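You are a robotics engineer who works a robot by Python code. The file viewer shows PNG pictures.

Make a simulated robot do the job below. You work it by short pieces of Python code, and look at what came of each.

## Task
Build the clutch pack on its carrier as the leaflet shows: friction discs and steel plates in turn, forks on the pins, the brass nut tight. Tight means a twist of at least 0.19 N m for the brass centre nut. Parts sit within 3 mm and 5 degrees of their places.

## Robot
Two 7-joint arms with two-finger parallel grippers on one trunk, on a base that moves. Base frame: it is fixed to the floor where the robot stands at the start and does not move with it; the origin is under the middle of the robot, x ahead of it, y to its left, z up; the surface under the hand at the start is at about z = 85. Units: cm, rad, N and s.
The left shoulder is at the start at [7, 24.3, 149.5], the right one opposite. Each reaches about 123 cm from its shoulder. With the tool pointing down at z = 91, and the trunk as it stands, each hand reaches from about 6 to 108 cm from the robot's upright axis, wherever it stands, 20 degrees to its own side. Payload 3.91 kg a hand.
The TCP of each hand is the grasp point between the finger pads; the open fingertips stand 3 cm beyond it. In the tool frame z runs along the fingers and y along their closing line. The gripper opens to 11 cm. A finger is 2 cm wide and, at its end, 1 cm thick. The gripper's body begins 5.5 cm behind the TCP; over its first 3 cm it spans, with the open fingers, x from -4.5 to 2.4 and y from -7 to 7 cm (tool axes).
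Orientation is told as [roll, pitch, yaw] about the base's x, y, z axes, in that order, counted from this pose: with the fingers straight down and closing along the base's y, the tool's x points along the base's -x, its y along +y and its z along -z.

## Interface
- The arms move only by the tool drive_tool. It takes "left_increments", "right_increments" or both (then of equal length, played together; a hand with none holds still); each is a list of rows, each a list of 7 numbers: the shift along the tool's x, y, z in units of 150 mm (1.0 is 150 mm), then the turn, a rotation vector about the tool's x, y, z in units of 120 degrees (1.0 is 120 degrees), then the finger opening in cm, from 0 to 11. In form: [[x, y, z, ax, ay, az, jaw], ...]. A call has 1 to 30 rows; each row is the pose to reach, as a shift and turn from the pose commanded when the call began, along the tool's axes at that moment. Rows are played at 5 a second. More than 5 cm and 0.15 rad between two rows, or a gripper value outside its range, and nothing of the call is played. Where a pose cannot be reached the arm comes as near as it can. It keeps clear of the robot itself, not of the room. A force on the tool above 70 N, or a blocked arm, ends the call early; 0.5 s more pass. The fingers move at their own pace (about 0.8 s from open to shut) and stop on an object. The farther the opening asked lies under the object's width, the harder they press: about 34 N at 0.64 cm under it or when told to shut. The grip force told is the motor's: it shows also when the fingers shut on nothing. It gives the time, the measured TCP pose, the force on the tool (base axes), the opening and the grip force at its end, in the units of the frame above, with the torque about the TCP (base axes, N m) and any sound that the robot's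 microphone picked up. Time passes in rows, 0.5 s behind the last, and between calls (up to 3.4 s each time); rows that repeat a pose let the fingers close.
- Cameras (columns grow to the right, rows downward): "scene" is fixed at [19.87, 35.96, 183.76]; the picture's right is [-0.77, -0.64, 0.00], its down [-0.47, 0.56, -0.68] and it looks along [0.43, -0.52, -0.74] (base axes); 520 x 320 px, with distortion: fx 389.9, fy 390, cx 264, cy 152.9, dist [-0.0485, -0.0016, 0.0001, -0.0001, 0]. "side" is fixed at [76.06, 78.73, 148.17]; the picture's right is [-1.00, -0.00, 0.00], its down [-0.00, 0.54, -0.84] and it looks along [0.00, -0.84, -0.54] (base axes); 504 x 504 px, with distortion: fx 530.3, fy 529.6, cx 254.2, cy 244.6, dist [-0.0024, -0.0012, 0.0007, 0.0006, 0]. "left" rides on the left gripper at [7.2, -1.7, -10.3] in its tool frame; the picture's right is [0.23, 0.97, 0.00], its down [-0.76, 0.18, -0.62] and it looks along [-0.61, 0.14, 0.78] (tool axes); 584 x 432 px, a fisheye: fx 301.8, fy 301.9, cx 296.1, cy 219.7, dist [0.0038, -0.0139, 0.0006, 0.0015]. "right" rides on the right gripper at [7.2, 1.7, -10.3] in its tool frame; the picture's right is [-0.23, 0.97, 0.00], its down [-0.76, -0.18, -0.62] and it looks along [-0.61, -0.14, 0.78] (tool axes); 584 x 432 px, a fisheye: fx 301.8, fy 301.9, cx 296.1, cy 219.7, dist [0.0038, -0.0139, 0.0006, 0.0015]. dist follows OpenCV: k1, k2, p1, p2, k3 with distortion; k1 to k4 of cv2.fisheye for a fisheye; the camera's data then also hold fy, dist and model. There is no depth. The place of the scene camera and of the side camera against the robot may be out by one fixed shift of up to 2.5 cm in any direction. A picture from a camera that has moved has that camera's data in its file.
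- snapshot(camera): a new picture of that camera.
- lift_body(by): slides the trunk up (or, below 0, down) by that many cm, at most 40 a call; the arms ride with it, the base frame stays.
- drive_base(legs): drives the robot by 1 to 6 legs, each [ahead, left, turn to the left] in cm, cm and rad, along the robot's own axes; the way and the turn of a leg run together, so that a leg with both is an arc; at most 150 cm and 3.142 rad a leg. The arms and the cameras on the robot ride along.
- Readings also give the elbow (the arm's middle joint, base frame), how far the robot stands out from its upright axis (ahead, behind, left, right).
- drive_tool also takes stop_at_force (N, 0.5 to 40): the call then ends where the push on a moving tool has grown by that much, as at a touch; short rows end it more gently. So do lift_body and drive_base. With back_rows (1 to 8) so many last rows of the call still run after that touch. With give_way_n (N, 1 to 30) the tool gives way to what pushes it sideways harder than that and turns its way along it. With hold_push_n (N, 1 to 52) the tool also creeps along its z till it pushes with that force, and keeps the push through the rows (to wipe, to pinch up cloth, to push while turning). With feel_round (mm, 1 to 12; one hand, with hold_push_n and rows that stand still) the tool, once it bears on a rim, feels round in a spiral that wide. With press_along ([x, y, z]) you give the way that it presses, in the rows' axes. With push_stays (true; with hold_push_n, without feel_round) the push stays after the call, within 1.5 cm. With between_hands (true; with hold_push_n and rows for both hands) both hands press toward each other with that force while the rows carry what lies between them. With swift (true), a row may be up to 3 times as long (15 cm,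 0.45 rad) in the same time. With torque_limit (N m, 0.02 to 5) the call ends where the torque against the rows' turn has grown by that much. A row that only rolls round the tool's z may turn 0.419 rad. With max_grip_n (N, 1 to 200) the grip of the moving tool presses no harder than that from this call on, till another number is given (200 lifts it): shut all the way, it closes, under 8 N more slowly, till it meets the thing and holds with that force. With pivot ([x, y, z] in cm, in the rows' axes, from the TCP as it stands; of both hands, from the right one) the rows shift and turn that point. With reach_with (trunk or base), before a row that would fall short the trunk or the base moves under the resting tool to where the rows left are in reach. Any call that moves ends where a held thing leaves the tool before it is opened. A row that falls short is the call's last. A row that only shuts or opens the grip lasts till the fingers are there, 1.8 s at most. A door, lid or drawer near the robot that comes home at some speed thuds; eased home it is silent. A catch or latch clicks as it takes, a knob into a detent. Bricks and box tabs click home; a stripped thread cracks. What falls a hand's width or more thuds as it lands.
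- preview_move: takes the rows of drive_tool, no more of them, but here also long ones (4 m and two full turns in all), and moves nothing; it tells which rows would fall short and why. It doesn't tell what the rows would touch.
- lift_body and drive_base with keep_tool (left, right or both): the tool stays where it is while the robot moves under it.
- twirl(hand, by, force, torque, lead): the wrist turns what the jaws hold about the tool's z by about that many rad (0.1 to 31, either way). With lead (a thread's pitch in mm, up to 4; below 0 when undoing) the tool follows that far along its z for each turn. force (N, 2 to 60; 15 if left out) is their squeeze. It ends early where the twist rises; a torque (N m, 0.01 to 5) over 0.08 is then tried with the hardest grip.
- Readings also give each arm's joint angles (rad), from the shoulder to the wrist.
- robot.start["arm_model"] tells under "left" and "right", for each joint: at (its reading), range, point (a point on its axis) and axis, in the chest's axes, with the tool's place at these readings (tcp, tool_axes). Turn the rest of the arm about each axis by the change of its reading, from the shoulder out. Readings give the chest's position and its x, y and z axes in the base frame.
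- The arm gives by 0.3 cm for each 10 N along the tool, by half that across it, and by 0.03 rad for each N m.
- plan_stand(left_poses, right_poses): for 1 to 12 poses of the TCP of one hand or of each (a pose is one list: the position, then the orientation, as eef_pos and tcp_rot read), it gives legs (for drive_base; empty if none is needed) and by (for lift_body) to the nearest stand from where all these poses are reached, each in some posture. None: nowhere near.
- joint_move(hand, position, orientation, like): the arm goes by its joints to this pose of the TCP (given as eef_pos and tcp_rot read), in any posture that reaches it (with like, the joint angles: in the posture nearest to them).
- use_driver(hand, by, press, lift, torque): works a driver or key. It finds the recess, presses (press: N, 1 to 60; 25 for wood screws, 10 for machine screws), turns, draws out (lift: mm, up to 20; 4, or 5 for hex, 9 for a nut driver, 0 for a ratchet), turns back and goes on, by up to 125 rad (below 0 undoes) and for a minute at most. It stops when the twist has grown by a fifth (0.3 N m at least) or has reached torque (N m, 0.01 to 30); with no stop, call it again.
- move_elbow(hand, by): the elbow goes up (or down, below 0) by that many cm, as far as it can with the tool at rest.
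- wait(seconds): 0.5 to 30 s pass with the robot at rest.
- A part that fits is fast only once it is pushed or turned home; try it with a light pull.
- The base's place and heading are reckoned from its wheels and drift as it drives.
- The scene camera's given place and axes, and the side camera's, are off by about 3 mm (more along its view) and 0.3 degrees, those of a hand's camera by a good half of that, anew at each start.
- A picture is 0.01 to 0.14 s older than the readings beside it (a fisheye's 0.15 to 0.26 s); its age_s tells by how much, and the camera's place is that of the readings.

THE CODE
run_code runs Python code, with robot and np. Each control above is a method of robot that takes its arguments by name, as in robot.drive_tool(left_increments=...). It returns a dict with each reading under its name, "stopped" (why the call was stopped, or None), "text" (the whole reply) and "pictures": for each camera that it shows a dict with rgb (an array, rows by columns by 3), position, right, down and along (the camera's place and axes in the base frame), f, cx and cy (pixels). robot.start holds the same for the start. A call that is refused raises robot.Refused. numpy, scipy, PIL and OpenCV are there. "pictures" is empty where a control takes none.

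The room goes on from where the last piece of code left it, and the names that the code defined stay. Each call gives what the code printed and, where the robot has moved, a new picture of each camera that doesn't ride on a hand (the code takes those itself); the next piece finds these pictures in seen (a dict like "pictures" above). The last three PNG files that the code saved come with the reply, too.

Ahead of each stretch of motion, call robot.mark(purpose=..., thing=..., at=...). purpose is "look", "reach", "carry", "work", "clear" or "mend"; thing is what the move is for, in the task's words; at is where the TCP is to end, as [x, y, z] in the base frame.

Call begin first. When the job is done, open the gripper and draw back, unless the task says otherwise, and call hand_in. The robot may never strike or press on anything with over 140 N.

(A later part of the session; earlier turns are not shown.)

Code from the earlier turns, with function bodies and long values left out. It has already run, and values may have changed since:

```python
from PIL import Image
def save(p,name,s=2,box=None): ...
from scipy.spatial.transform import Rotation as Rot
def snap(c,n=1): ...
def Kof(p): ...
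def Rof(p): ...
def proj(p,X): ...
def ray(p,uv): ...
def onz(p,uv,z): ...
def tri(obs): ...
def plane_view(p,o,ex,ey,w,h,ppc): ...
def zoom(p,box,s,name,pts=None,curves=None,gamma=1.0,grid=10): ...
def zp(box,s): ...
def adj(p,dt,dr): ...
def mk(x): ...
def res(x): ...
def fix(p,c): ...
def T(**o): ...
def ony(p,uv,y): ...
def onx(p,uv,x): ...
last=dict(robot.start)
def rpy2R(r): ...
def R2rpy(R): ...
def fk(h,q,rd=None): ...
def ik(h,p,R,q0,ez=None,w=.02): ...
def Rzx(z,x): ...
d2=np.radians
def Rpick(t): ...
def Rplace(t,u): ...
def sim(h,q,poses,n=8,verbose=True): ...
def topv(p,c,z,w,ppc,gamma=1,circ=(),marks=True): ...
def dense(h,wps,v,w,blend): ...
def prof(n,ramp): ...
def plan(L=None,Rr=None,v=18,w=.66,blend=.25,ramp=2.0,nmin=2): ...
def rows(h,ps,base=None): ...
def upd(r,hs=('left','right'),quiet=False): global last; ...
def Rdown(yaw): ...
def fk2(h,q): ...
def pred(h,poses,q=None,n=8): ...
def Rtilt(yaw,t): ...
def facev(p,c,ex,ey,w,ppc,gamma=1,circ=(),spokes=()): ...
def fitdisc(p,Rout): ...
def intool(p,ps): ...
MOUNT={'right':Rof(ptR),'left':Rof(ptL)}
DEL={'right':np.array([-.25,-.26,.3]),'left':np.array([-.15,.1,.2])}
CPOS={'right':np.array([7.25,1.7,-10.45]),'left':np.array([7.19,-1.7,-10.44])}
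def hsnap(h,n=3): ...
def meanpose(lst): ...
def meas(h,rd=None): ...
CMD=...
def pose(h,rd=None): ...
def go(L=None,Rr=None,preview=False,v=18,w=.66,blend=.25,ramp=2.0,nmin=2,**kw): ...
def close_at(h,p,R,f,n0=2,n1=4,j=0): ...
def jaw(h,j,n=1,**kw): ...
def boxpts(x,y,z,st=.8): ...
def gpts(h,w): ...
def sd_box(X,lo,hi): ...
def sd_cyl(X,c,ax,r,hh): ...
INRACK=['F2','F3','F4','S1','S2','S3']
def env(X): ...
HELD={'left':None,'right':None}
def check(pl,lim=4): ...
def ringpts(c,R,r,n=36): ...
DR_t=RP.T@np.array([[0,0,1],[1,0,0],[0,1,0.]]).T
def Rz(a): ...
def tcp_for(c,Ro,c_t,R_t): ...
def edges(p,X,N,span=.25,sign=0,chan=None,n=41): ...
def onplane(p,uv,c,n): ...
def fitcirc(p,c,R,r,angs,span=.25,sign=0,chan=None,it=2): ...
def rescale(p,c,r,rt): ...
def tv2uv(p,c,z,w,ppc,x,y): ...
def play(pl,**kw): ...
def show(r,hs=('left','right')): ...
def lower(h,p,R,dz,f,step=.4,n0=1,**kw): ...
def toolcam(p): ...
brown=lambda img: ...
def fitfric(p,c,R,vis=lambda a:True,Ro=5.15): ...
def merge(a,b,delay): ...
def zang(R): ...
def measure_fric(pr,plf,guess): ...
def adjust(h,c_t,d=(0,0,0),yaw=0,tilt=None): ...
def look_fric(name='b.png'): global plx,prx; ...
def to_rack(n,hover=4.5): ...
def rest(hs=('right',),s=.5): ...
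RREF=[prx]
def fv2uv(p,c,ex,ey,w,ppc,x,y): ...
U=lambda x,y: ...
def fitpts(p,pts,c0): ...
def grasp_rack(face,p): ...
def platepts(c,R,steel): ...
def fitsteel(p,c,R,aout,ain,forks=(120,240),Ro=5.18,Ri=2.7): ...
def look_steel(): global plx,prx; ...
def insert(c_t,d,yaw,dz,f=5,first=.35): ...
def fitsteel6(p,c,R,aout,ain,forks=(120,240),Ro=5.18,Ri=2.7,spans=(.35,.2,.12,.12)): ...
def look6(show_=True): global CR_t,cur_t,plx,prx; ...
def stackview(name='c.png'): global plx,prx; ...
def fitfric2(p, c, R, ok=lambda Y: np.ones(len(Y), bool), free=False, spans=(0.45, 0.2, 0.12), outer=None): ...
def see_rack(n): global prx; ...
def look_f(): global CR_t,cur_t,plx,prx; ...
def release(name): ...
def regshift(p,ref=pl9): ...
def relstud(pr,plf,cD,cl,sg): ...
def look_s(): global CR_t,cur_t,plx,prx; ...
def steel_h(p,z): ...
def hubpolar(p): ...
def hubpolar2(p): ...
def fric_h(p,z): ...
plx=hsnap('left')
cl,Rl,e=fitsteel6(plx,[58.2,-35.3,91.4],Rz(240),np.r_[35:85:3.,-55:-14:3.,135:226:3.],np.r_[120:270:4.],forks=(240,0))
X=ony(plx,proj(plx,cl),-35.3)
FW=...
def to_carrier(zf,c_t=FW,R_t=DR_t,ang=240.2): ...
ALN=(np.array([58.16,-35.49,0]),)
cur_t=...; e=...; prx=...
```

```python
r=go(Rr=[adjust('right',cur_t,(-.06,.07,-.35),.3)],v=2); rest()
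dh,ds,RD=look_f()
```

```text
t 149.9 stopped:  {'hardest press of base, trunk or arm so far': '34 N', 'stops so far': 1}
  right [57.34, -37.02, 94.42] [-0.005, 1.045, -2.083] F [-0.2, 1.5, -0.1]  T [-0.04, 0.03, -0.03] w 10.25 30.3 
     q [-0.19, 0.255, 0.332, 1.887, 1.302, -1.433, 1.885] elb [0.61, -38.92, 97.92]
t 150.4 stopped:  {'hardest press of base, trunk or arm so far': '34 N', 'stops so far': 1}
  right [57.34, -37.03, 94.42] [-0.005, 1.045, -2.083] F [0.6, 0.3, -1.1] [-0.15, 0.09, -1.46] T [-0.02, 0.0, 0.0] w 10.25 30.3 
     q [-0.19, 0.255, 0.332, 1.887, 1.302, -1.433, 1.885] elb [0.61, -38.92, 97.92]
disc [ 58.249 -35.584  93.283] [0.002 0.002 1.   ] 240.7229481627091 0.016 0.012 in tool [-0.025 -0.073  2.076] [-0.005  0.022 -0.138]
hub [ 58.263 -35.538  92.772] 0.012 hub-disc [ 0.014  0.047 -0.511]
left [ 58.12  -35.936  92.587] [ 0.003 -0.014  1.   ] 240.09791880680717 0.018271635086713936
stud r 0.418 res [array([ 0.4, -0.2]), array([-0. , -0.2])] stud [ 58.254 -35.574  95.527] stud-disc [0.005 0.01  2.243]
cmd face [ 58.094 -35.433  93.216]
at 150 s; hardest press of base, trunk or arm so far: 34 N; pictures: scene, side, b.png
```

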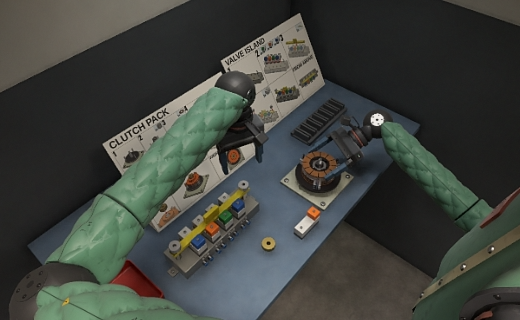

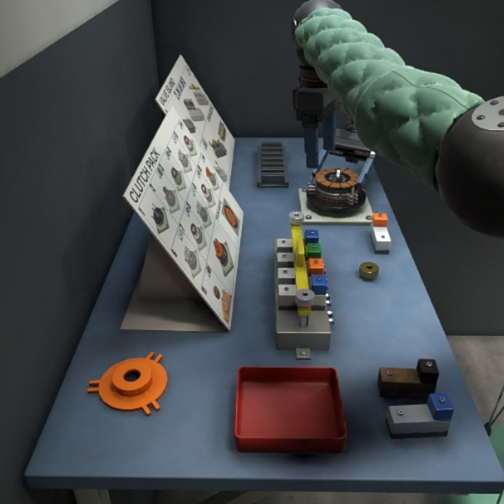

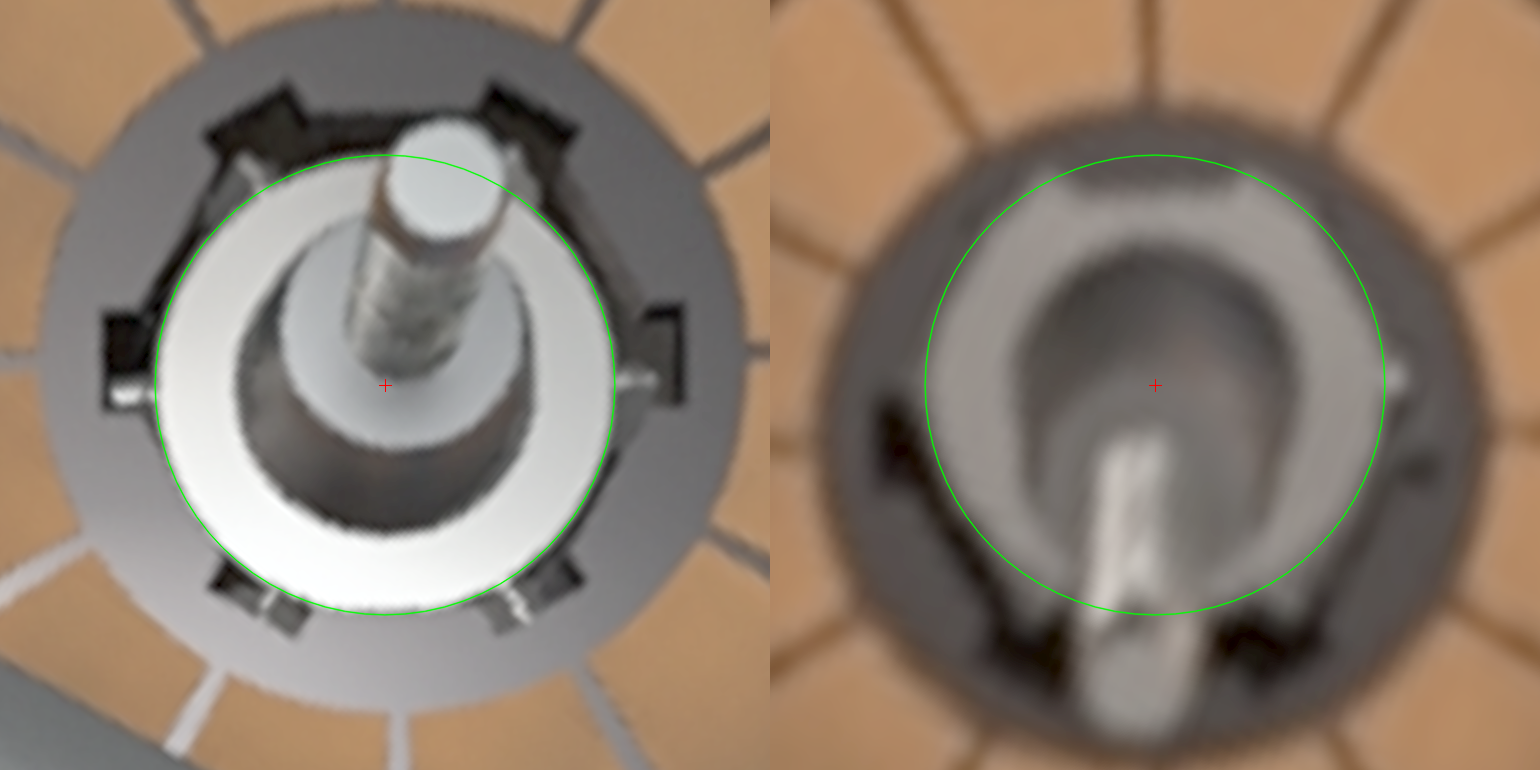

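```python
r=lower('right',CMD['right'][0]+[.01,0,-.2],CMD['right'][1],.45,5,step=.23)
rest(); dh,ds,RD=look_f()
```

```text
t 151.4 stopped:  {'hardest press of base, trunk or arm so far': '34 N', 'stops so far': 1}
  right [57.36, -37.21, 93.77] [-0.005, 1.045, -2.083] F [-1.2, -0.6, -1.9]  T [-0.01, 0.03, 0.01] w 10.25 30.3 
     q [-0.192, 0.253, 0.33, 1.876, 1.302, -1.429, 1.874] elb [0.64, -38.91, 97.87]
t 151.9 stopped:  {'hardest press of base, trunk or arm so far': '34 N', 'stops so far': 1}
  right [57.36, -37.21, 93.78] [-0.005, 1.045, -2.083] F [-0.1, 0.6, -1.0] [0.39, -0.39, -0.99] T [-0.02, 0.01, 0.01] w 10.25 30.3 
     q [-0.19, 0.253, 0.33, 1.876, 1.302, -1.429, 1.874] elb [0.64, -38.91, 97.87]
disc [ 58.288 -35.505  92.716] [0.005 0.001 1.   ] 240.82284652711087 0.016 0.012 in tool [-0.023 -0.071  2.071] [-0.058 -0.015 -0.12 ]
hub [ 58.344 -35.439  92.741] 0.01 hub-disc [0.056 0.066 0.025]
left [ 58.093 -36.043  91.861] [ 0.002 -0.007  1.   ] 240.48791206839837 0.012848800979217645
stud r 0.412 res [array([ 0.1, -0. ]), array([-0., -0.])] stud [ 58.33  -35.497  95.538] stud-disc [0.042 0.008 2.822]
cmd face [ 58.104 -35.437  92.57 ]
at 152 s; hardest press of base, trunk or arm so far: 34 N; pictures: scene, side, b.png
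```

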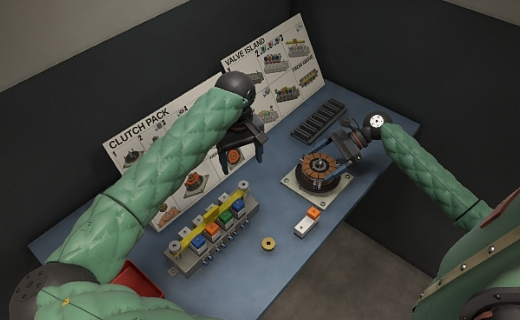

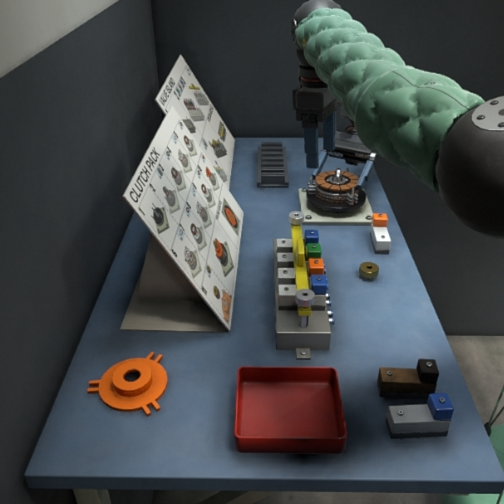

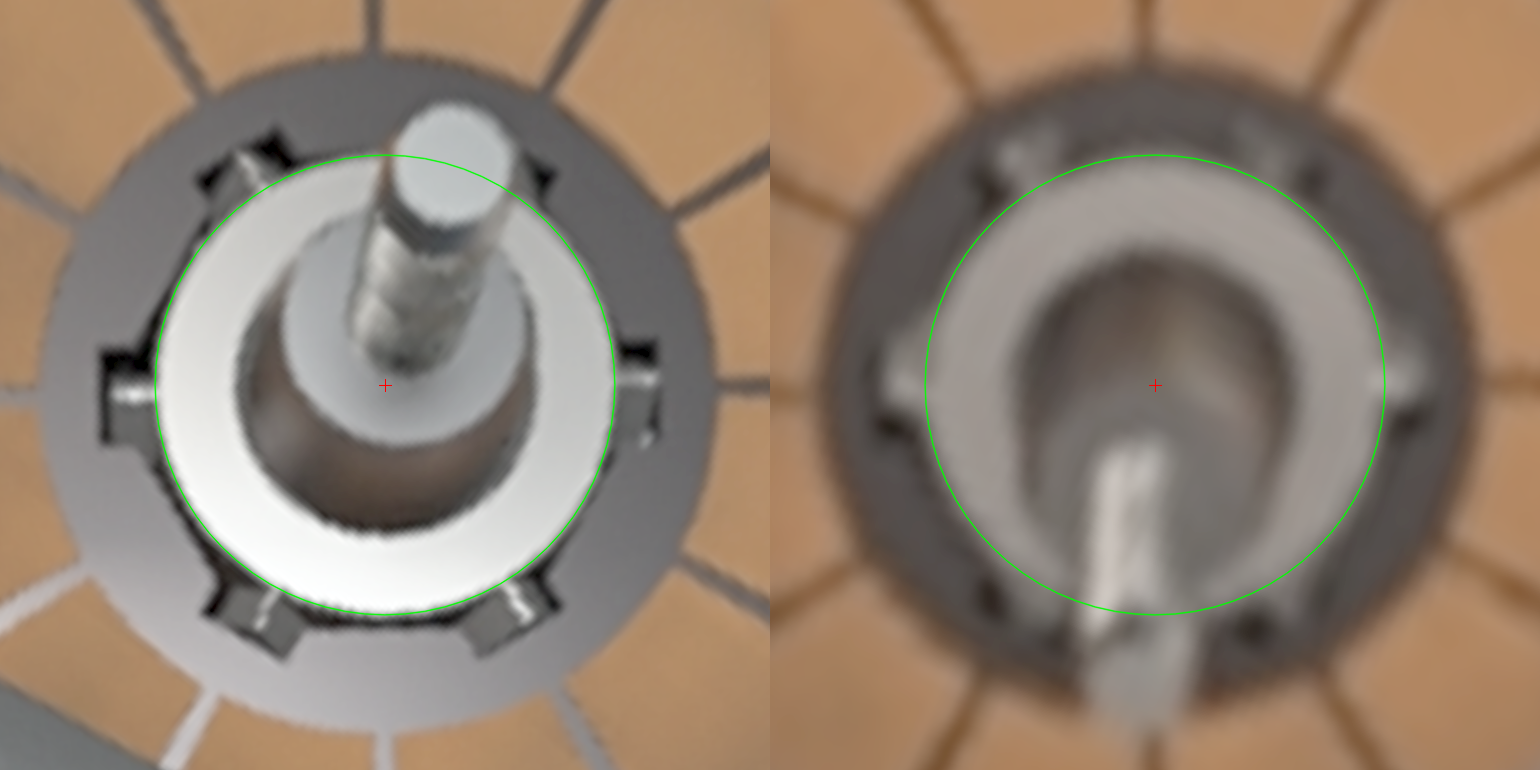

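```python
release('fourth friction disc'); fric_h(plx,91.85)
zoom(RREF[1],(0,0,200,300),4,'b.png',gamma=.4,grid=20)
for uv in [(62,2),(80,25),(103,50),(75,5),(55,20),(92,70),(108,220),(50,150),(10,115),(42,198)]:
    print(uv,ony(RREF[1],uv,57),onz(RREF[1],uv,0))
```

```text
t 152.7 stopped:  {'hardest press of base, trunk or arm so far': '34 N', 'stops so far': 1}
  right [57.41, -37.18, 93.77] [-0.008, 1.047, -2.081] F [0.2, 0.3, -0.8] [-0.28, -0.19, -0.29] T [0.04, -0.02, -0.05] w 10.98 0.1 
     q [-0.188, 0.255, 0.328, 1.874, 1.306, -1.433, 1.873] elb [0.65, -38.99, 97.74]
seated [ 58.111 -35.3    91.794] 241.19767495110955 0.021199280403298843
(62, 2) [ 44.942  57.    104.395] [  452.568 -3967.342     0.   ]
(80, 25) [45.782 57.    94.23 ] [ -71.129 1314.774    0.   ]
(103, 50) [47.445 57.    82.429] [ 14.625 486.302  -0.   ]
(75, 5) [ 47.636  57.    100.827] [ -747.066 10715.978     0.   ]
(55, 20) [ 40.483  57.    100.985] [-1820.351 12843.413     0.   ]
(92, 70) [41.127 57.    79.168] [ -7.967 409.844   0.   ]
(108, 220) [ 6.588 57.    26.212] [-10.257  91.958   0.   ]
(50, 150) [12.58  57.    67.353] [-70.704 254.17    0.   ]
(10, 115) [10.924 57.    87.661] [-263.665  682.731    0.   ]
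(42, 198) [-4.25  57.    55.846] [-76.467 179.528   0.   ]
at 153 s; hardest press of base, trunk or arm so far: 34 N; pictures: scene, side, a.png, c.png, b.png
```

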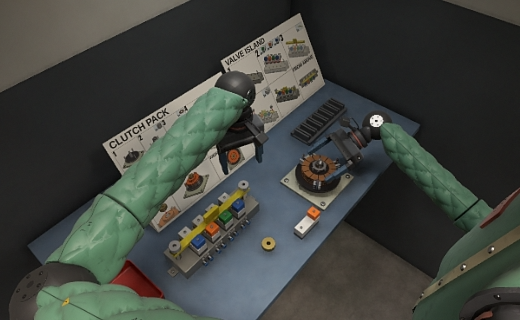

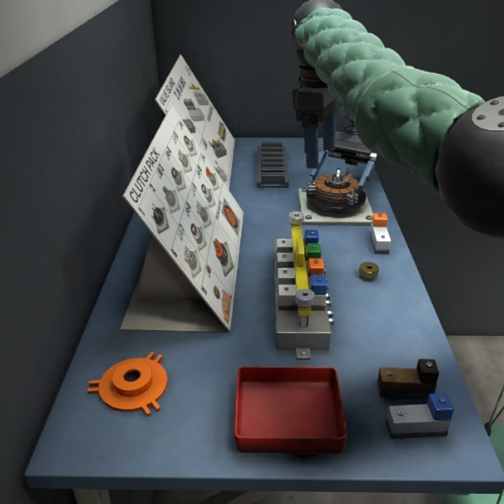

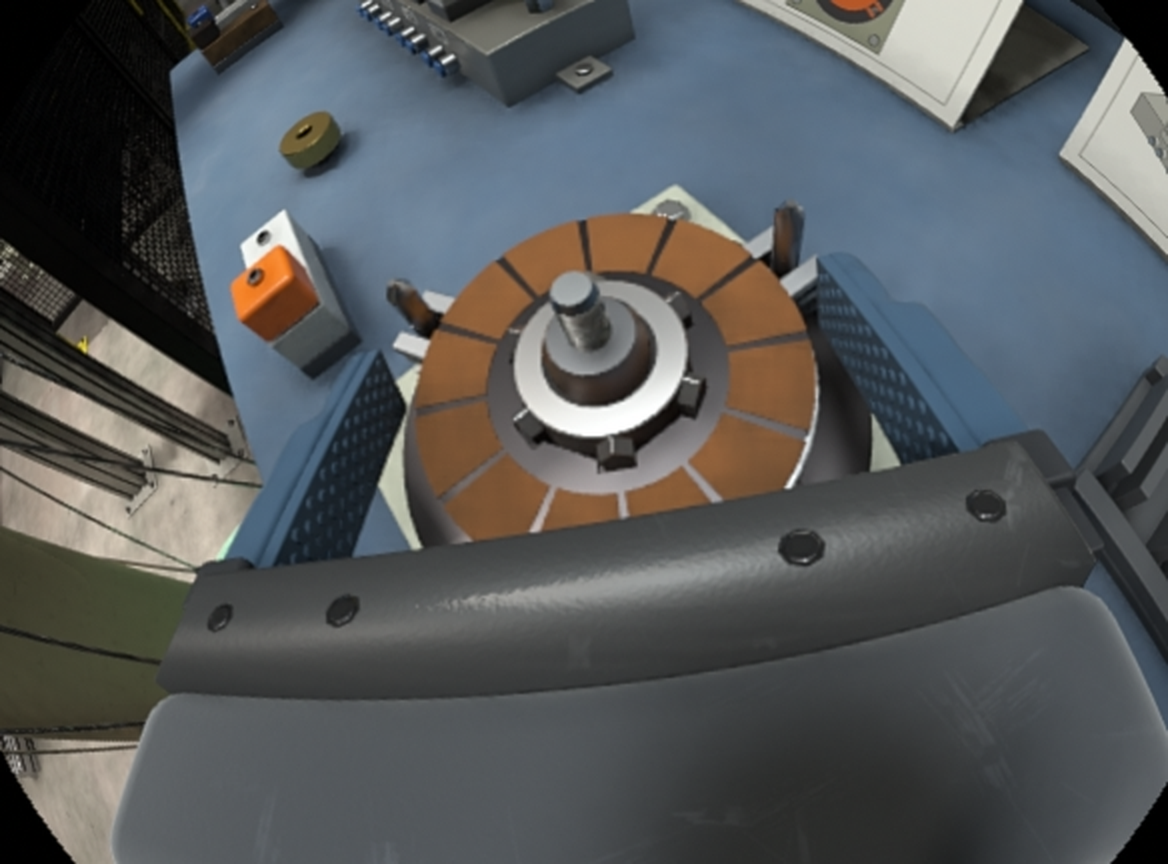

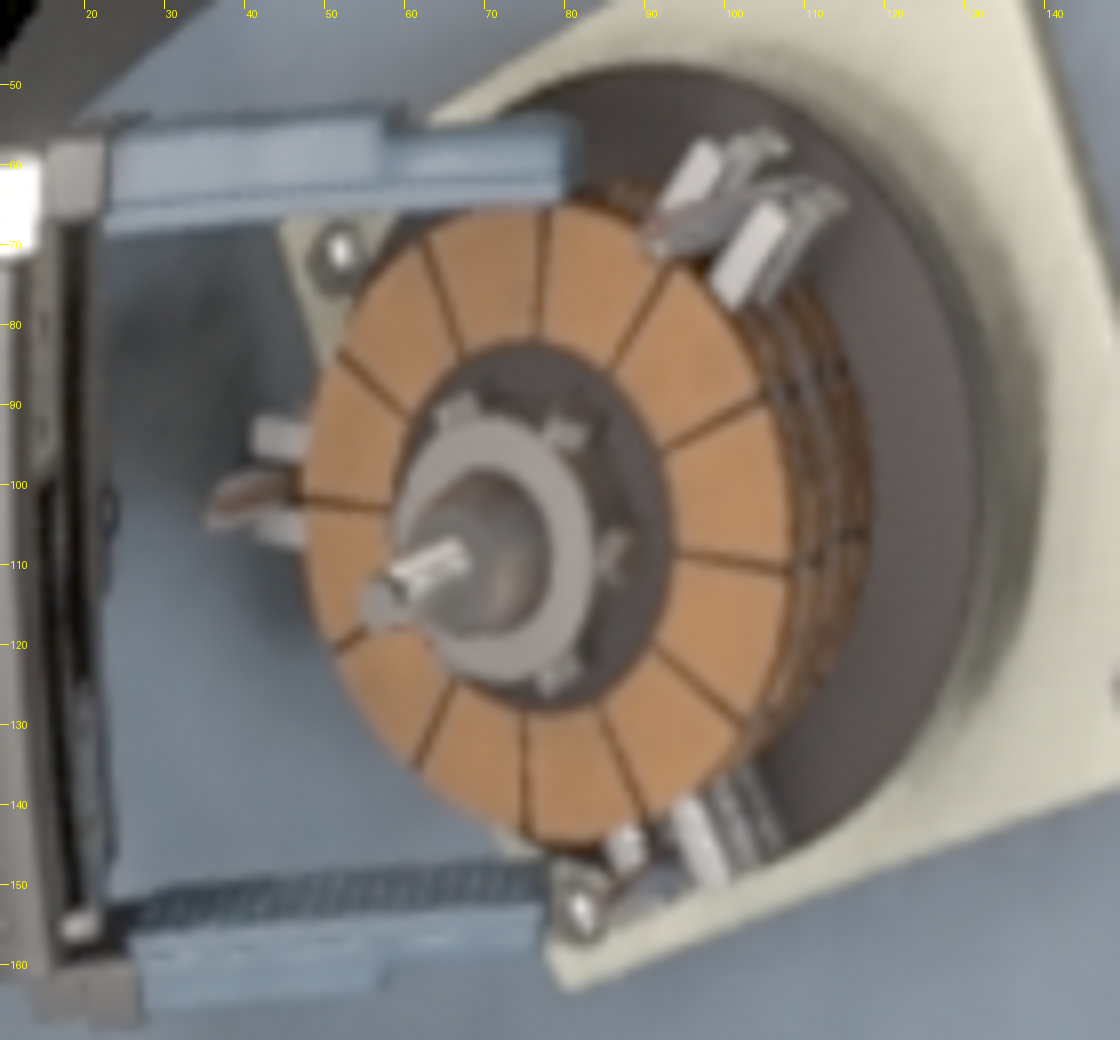

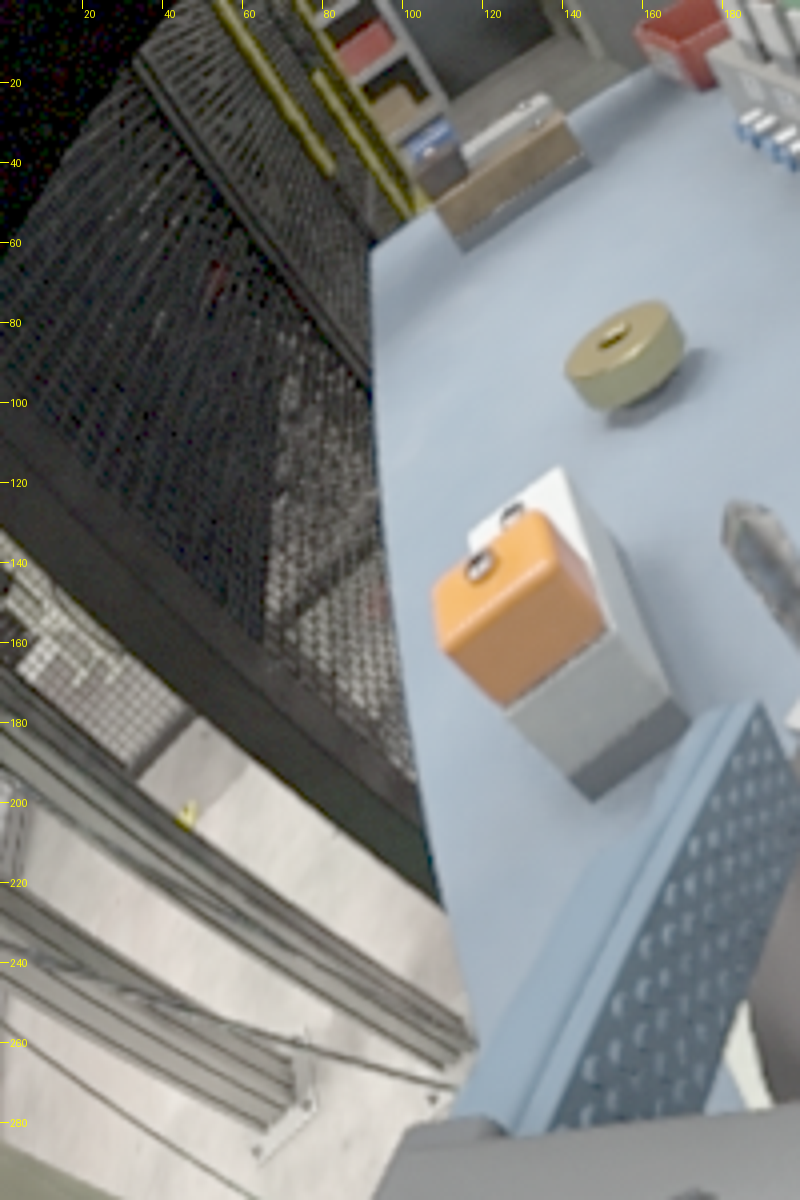

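```python
SH=np.array([7.2,24.1,149.4]); pts_=fk('left',last['left_joint angles'])[2]; LU=np.linalg.norm(pts_[3]-pts_[1]); LF=np.linalg.norm(pts_[5]-pts_[3]); print(LU,LF)
def ebound(p,R):
    w=p-19*R[:,2]-[1,0,0]; d=w-SH; L=np.linalg.norm(d); a=d/L; t=(L*L+LU*LU-LF*LF)/(2*L); return SH[1]+a[1]*t+np.sqrt(max(LU*LU-t*t,0))*np.sqrt(1-a[1]**2)
def leafd(X): return np.maximum.reduce([-((X[:,0]-(81.7+X[:,1]*.042))*.873-(X[:,2]-85.3)*.488),X[:,2]-112,X[:,1]-9.6])
_env=env
def env(X):
    o=_env(X); o['leaf']=np.where(X[:,1]>-35,leafd(X),o['leaf']); o['back']=107-X[:,0]; o['bin']=sd_box(X,(64,17,85),(81,33,90)); o['table']=o['table']+.3; return o
def Rlean(yaw,lx,ly):  # wrist leans toward +x by lx, toward +y by ly (degrees)
    return Rot.from_rotvec([-d2(ly),d2(lx),0]).as_matrix()@Rdown(yaw)
OP=np.array([95.95,20.97,87.2]); YG=-10
wL=[([79,6,107],Rlean(-18,12,-10),8),([90,18.5,102],Rlean(-12,10,-8),8),(OP+[0,0,8],Rdown(YG),8)]
pl=plan(L=wL,v=16); print(np.round([ebound(p,R) for p,R,j in pl['left']],1))
pR,RRr=CMD['right']; Robs=Rplace(33,243)
wR=[(pR+[0,0,5],RRr),([49.5,-51.5,104.5],Robs)]
pl=merge(pl,plan(Rr=wR,v=12),0); check(pl)
print(robot.preview_move(**{h+'_increments':rows(h,ps) for h,ps in pl.items()})['text'])
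q=dict(prx); q['position']=np.array(wR[-1][0])+Robs@(CPOS['right']+DEL['right'])
for k,v in zip(['right','down','along'],MOUNT['right']): q[k]=Robs@v
print(proj(q,np.array([[58.2,-35.5,z] for z in (89,95,99)])))
```

```text
54.21204327120063 50.06362760785713
[38.7 39.7 40.9 41.9 42.8 43.4 44.  44.5 45.  45.5 45.8 45.9 45.8 45.5 45.1 44.6 44.4]
{('right', 'fing', 'carrier'): (2.62, 0), ('right', 'fing', 'pins'): (1.14, 0), ('right', 'body', 'pins'): (1.79, 0), ('LR',): (25.6, 0, 'fing', 'fing'), ('left', 'body', 'leaf'): (1.74, 12), ('left', 'fing', 'leaf'): (2.27, 12), ('left', 'arm', 'leaf'): (2.38, 13)}
left elbow y range 38.6 45.7 end [ 52.578  44.034 128.14 ] qmin [ 1.12   0.333 -1.461  0.996  1.243 -1.736  0.391] qmax [ 1.19   0.472 -1.408  1.765  1.324 -1.325  0.971]
right elbow y range -48.3 -39.0 end [ -3.564 -48.329 102.326] qmin [-0.281  0.257  0.327  1.883  1.306 -1.631  1.887] qmax [-0.185  0.426  0.579  1.977  1.519 -1.439  1.964]
every row is in reach
[[308.19  103.876]
 [298.498  67.056]
 [290.16   36.778]]
at 153 s; hardest press of base, trunk or arm so far: 34 N; pictures: scene, side
```

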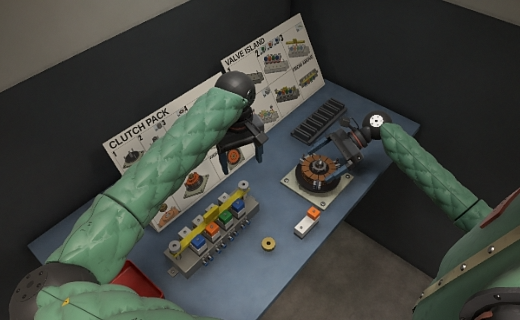

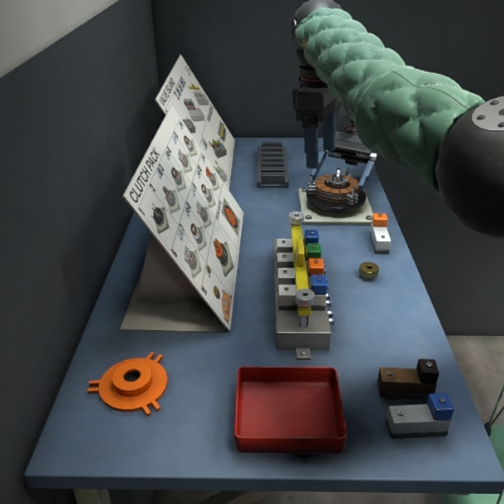

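```python
wL=[([78,7,108],Rlean(-18,13,-12),8),([89.5,20.5,103],Rlean(-12,12,-8),8),(OP+[0,0,8],Rdown(YG),8)]
pl=plan(L=wL,v=16); print(np.round([ebound(p,R) for p,R,j in pl['left']],1))
Robs=Rplace(33,255); wR=[(pR+[0,0,5],RRr),([54.5,-54,104.5],Robs)]
pl=merge(pl,plan(Rr=wR,v=12),0); check(pl,5)
q=dict(prx); q['position']=np.array(wR[-1][0])+Robs@(CPOS['right']+DEL['right'])
for k,v in zip(['right','down','along'],MOUNT['right']): q[k]=Robs@v
print(proj(q,np.array([[58.2,-35.5,z] for z in (89,95,99)])))
```

```text
[38.8 39.8 41.  42.1 43.1 43.9 44.5 45.2 45.8 46.4 46.9 47.1 47.2 46.9 46.3 45.4 44.6 44.4]
{('right', 'fing', 'carrier'): (2.64, 0), ('right', 'fing', 'pins'): (1.14, 0), ('right', 'body', 'pins'): (1.8, 0), ('LR',): (25.61, 0, 'fing', 'fing'), ('left', 'fing', 'leaf'): (3.75, 12), ('left', 'body', 'leaf'): (2.92, 13), ('left', 'arm', 'leaf'): (3.11, 13)}
left elbow y range 38.6 47.0 end [ 52.588  44.038 128.166] qmin [ 1.12   0.333 -1.467  0.996  1.244 -1.772  0.391] qmax [ 1.2    0.498 -1.409  1.766  1.336 -1.325  0.972]
right elbow y range -53.1 -39.0 end [  3.7   -53.092 104.002] qmin [-0.188  0.257  0.327  1.792  1.306 -1.757  1.807] qmax [-0.141  0.533  0.481  1.941  1.587 -1.439  1.952]
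[[293.046 103.029]
 [281.145  66.884]
 [271.13   37.384]]
at 153 s; hardest press of base, trunk or arm so far: 34 N; pictures: none, as the robot has not moved
```

```python
robot.mark(purpose='reach',thing='orange pressure plate',at=list(OP+[0,0,1.8]))
r=play(pl); rest(('left','right'))
plx=hsnap('left'); prx=hsnap('right'); save(plx,'a.png'); save(prx,'c.png'); ROBS=prx; print(plx['tool'][0],CMD['left'][0])
Image.fromarray(np.hstack([topv(plx,OP,z,16,48,.8,(2.8,5.2)) for z in (87.2,85.7)])).save('b.png')
```

```text
t 156.8 stopped:  {'hardest press of base, trunk or arm so far': '34 N', 'stops so far': 1}
  left [96.25, 20.75, 95.53] [0.0, 0.005, -0.177] F [-0.3, -0.3, -0.3]  T [0.0, 0.04, 0.01] w 7.92 0.1 
     q [1.115, 0.438, -1.382, 1.002, 1.229, -1.337, 0.389] elb [52.6, 43.9, 127.88]
  right [54.44, -53.98, 104.57] [-0.003, 0.994, -1.847] F [0.6, -0.2, 0.3]  T [-0.02, 0.05, -0.03] w 10.98 0.0 
     q [-0.178, 0.574, 0.457, 1.799, 1.623, -1.693, 1.801] elb [2.19, -54.94, 105.12]
t 157.3 stopped:  {'hardest press of base, trunk or arm so far': '34 N', 'stops so far': 1}
  left [96.25, 20.73, 95.52] [0.0, 0.005, -0.177] F [0.0, -0.1, -0.5] [0.21, -0.3, 0.21] T [0.0, -0.04, 0.0] w 7.92 0.0 
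     q [1.115, 0.438, -1.384, 1.004, 1.229, -1.337, 0.389] elb [52.6, 43.9, 127.88]
  right [54.46, -53.97, 104.56] [-0.003, 0.994, -1.847] F [0.2, 0.4, 0.0] [-0.18, 0.03, -0.02] T [-0.03, 0.01, 0.02] w 10.98 0.0 
     q [-0.178, 0.574, 0.457, 1.799, 1.623, -1.693, 1.801] elb [2.19, -54.94, 105.12]
[95.993 20.75  95.532] [95.95 20.97 95.2 ]
at 157 s; hardest press of base, trunk or arm so far: 34 N; pictures: scene, side, a.png, c.png, b.png
```

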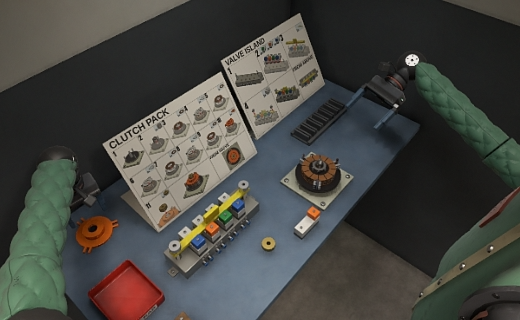

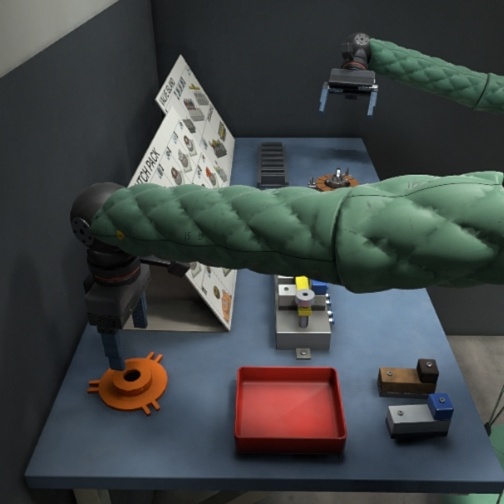

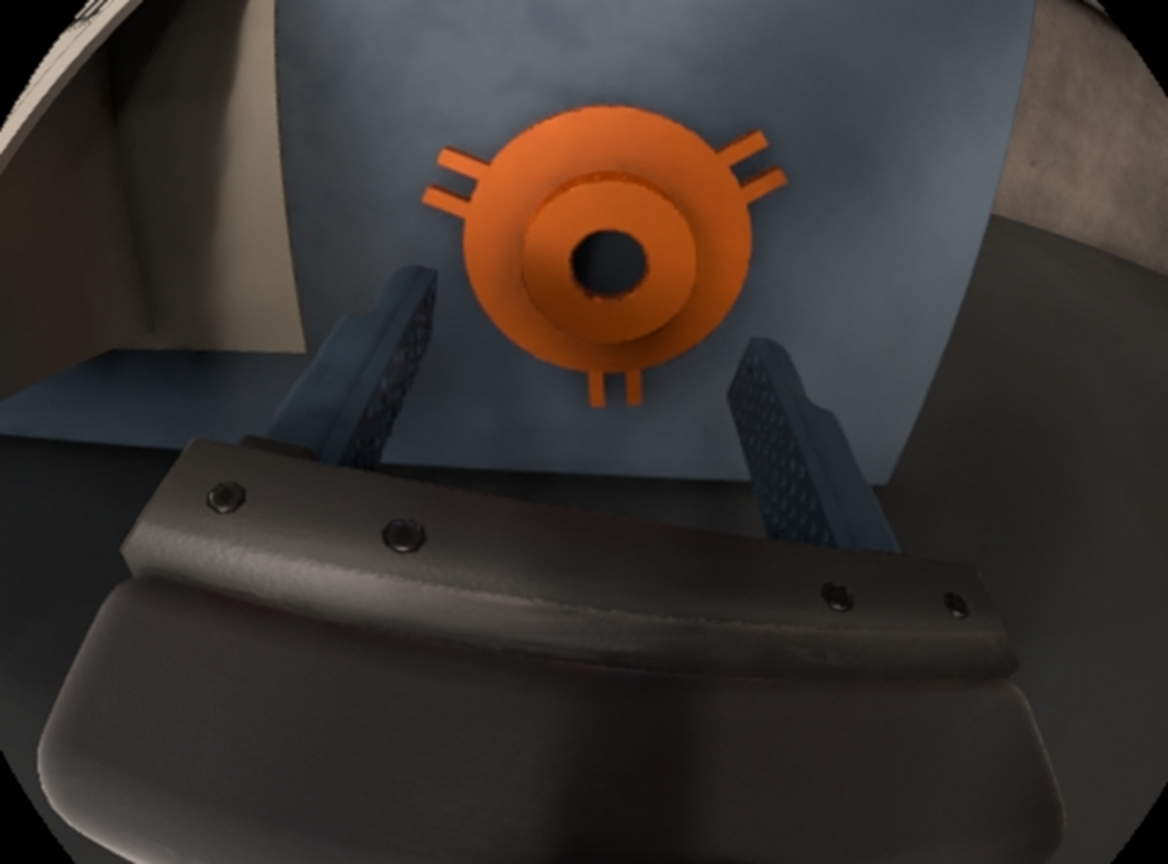

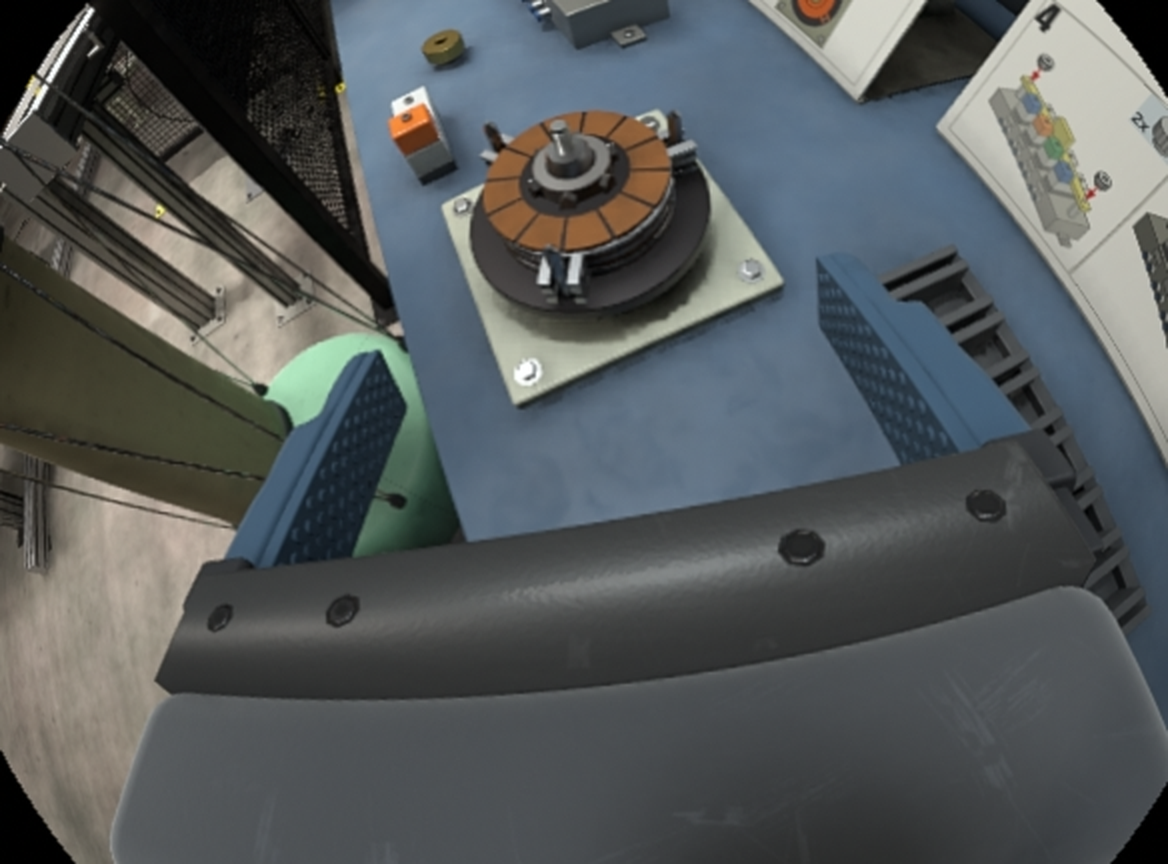

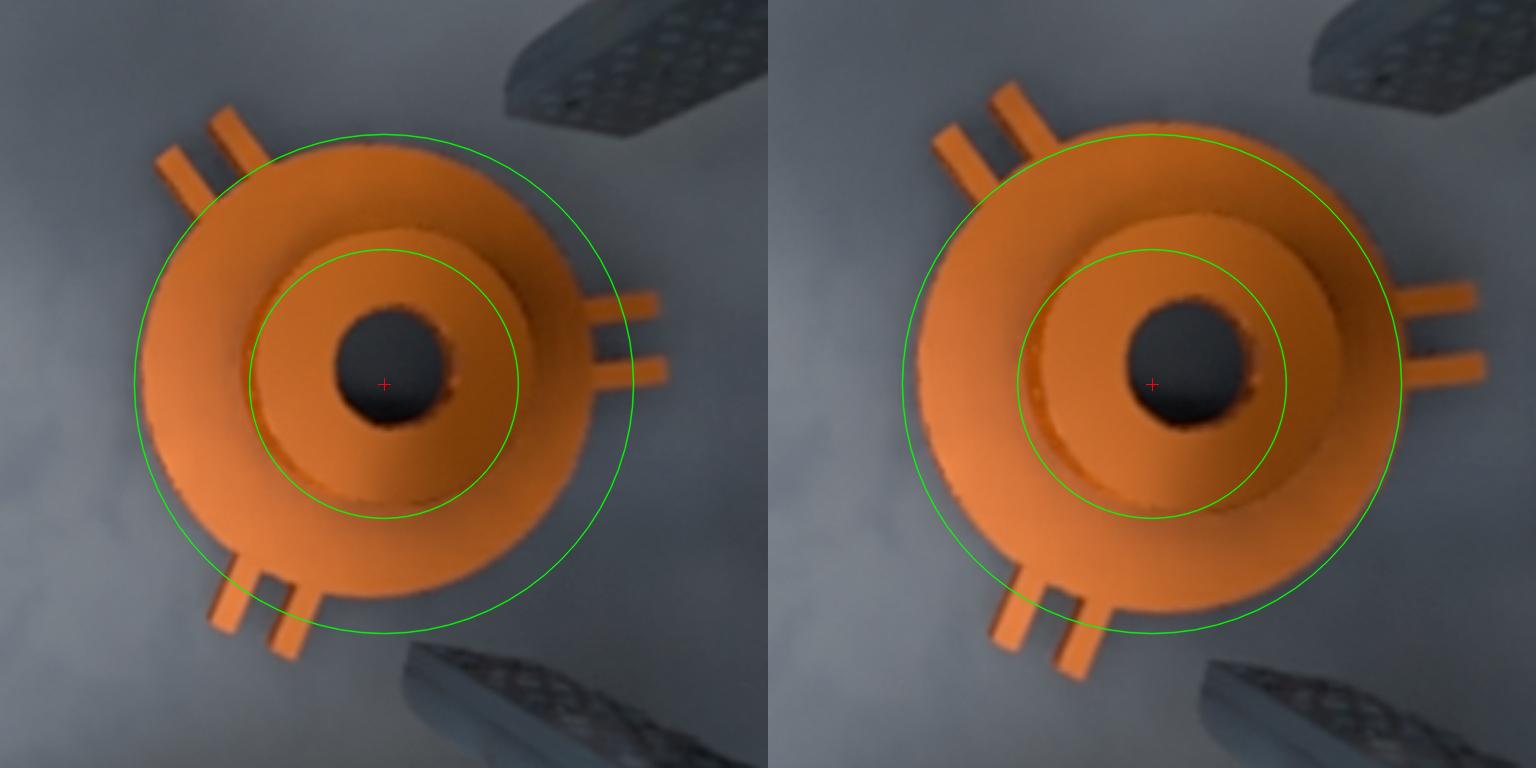

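```python
import inspect
plx=hsnap('left')
save(plx,'a.png',2)
ps=snap('scene'); pd=snap('side')
save(ps,'b.png',2); save(pd,'c.png',2)
print(plx['tool'])
```

```text
(array([95.993, 20.75 , 95.532]), array([[-0.985,  0.175, -0.005],
       [ 0.175,  0.985,  0.   ],
       [ 0.005, -0.001, -1.   ]]))
at 157 s; hardest press of base, trunk or arm so far: 34 N; pictures: a.png, b.png, c.png
```

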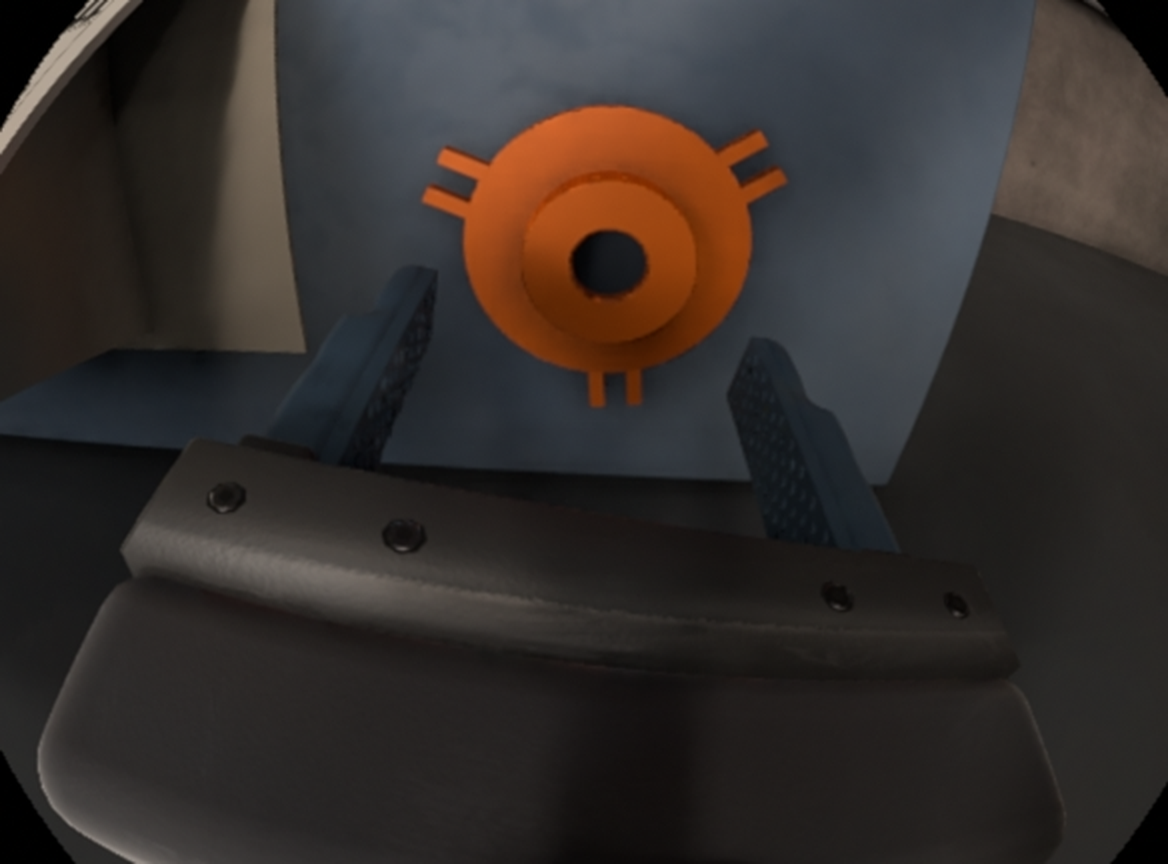

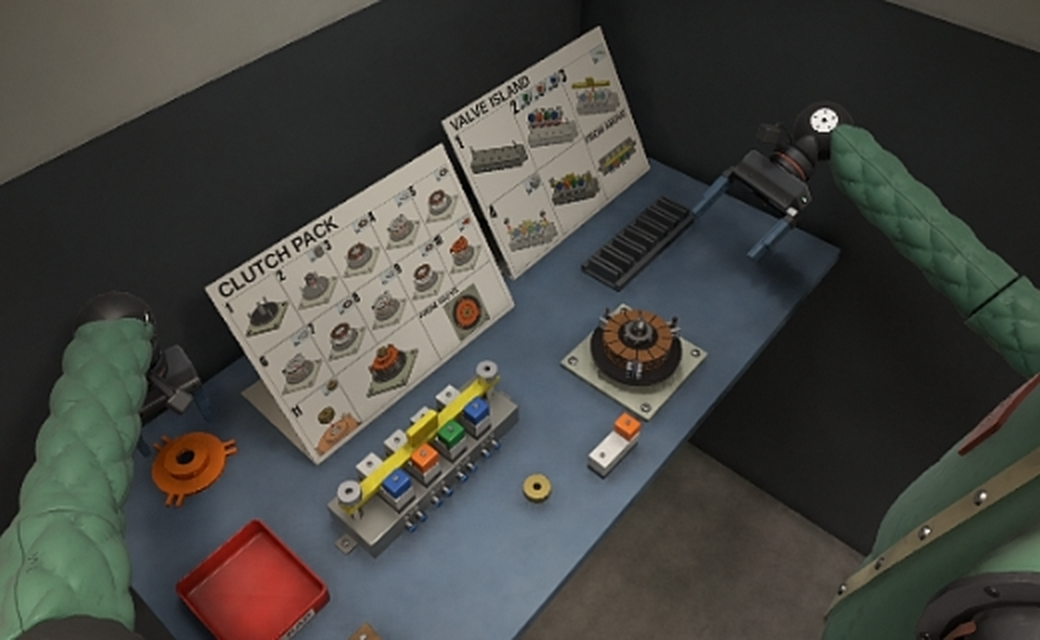

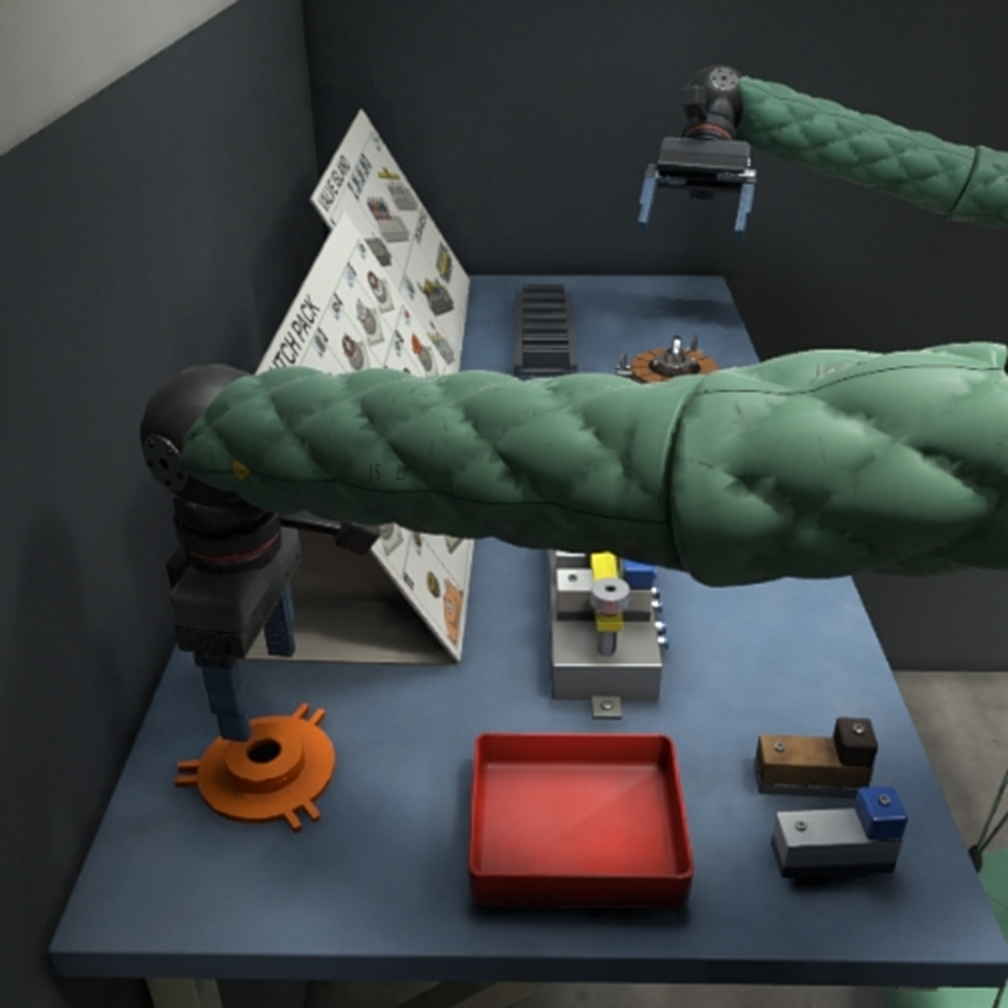

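```python
I3=np.eye(3)
org=lambda im:np.sqrt(im[...,0]+1)-np.sqrt(im[...,2]+1)
ang=np.array([a for a in range(0,360,3) if min(abs((a-6-120*k+180)%360-180) for k in range(3))>16])
far=ang[(ang<100)|(ang>260)]
for z in (85.3,85.5,85.7):
    c,r,e=fitcirc(plx,[96.25,21.33,z],I3,5.15,ang,.35,-1,org,3); print('flange',z,c,r,e)
for z in (86.8,87.0,87.2,87.4):
    c,r,e=fitcirc(plx,[96.25,21.33,z],I3,1.2,np.r_[60:300:5],.3,1,org,3); print('hole',z,c,r,e)
a=topv(plx,[96.25,21.33],85.5,16,50,.7,(5.18,)); b=topv(plx,[96.25,21.33],87.1,16,50,.7,(1.2,2.85))
save(np.hstack([a,b]),'a.png',1)
pdx=fix(pd,'side')
zoom(pdx,(80,340,180,420),10,'b.png',curves=[ringpts([96.25,21.33,85.5],I3,5.18),ringpts([96.25,21.33,87.1],I3,2.85)])
```

```text
flange 85.3 [96.302 21.322 85.3  ] 5.219585994317399 0.007339210197332413
flange 85.5 [96.229 21.314 85.5  ] 5.168578311106077 0.007169333412677226
flange 85.7 [96.156 21.305 85.7  ] 5.117607279534375 0.006976562152053667
hole 86.8 [96.28  21.382 86.8  ] 1.166333249222775 0.009218666331750835
hole 87.0 [96.201 21.371 87.   ] 1.1539238425519542 0.008934530120517592
hole 87.2 [96.124 21.362 87.2  ] 1.1427119982372143 0.008968251043364628
hole 87.4 [96.045 21.351 87.4  ] 1.129699710837719 0.008968569380819136
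at 157 s; hardest press of base, trunk or arm so far: 34 N; pictures: a.png, b.png
```

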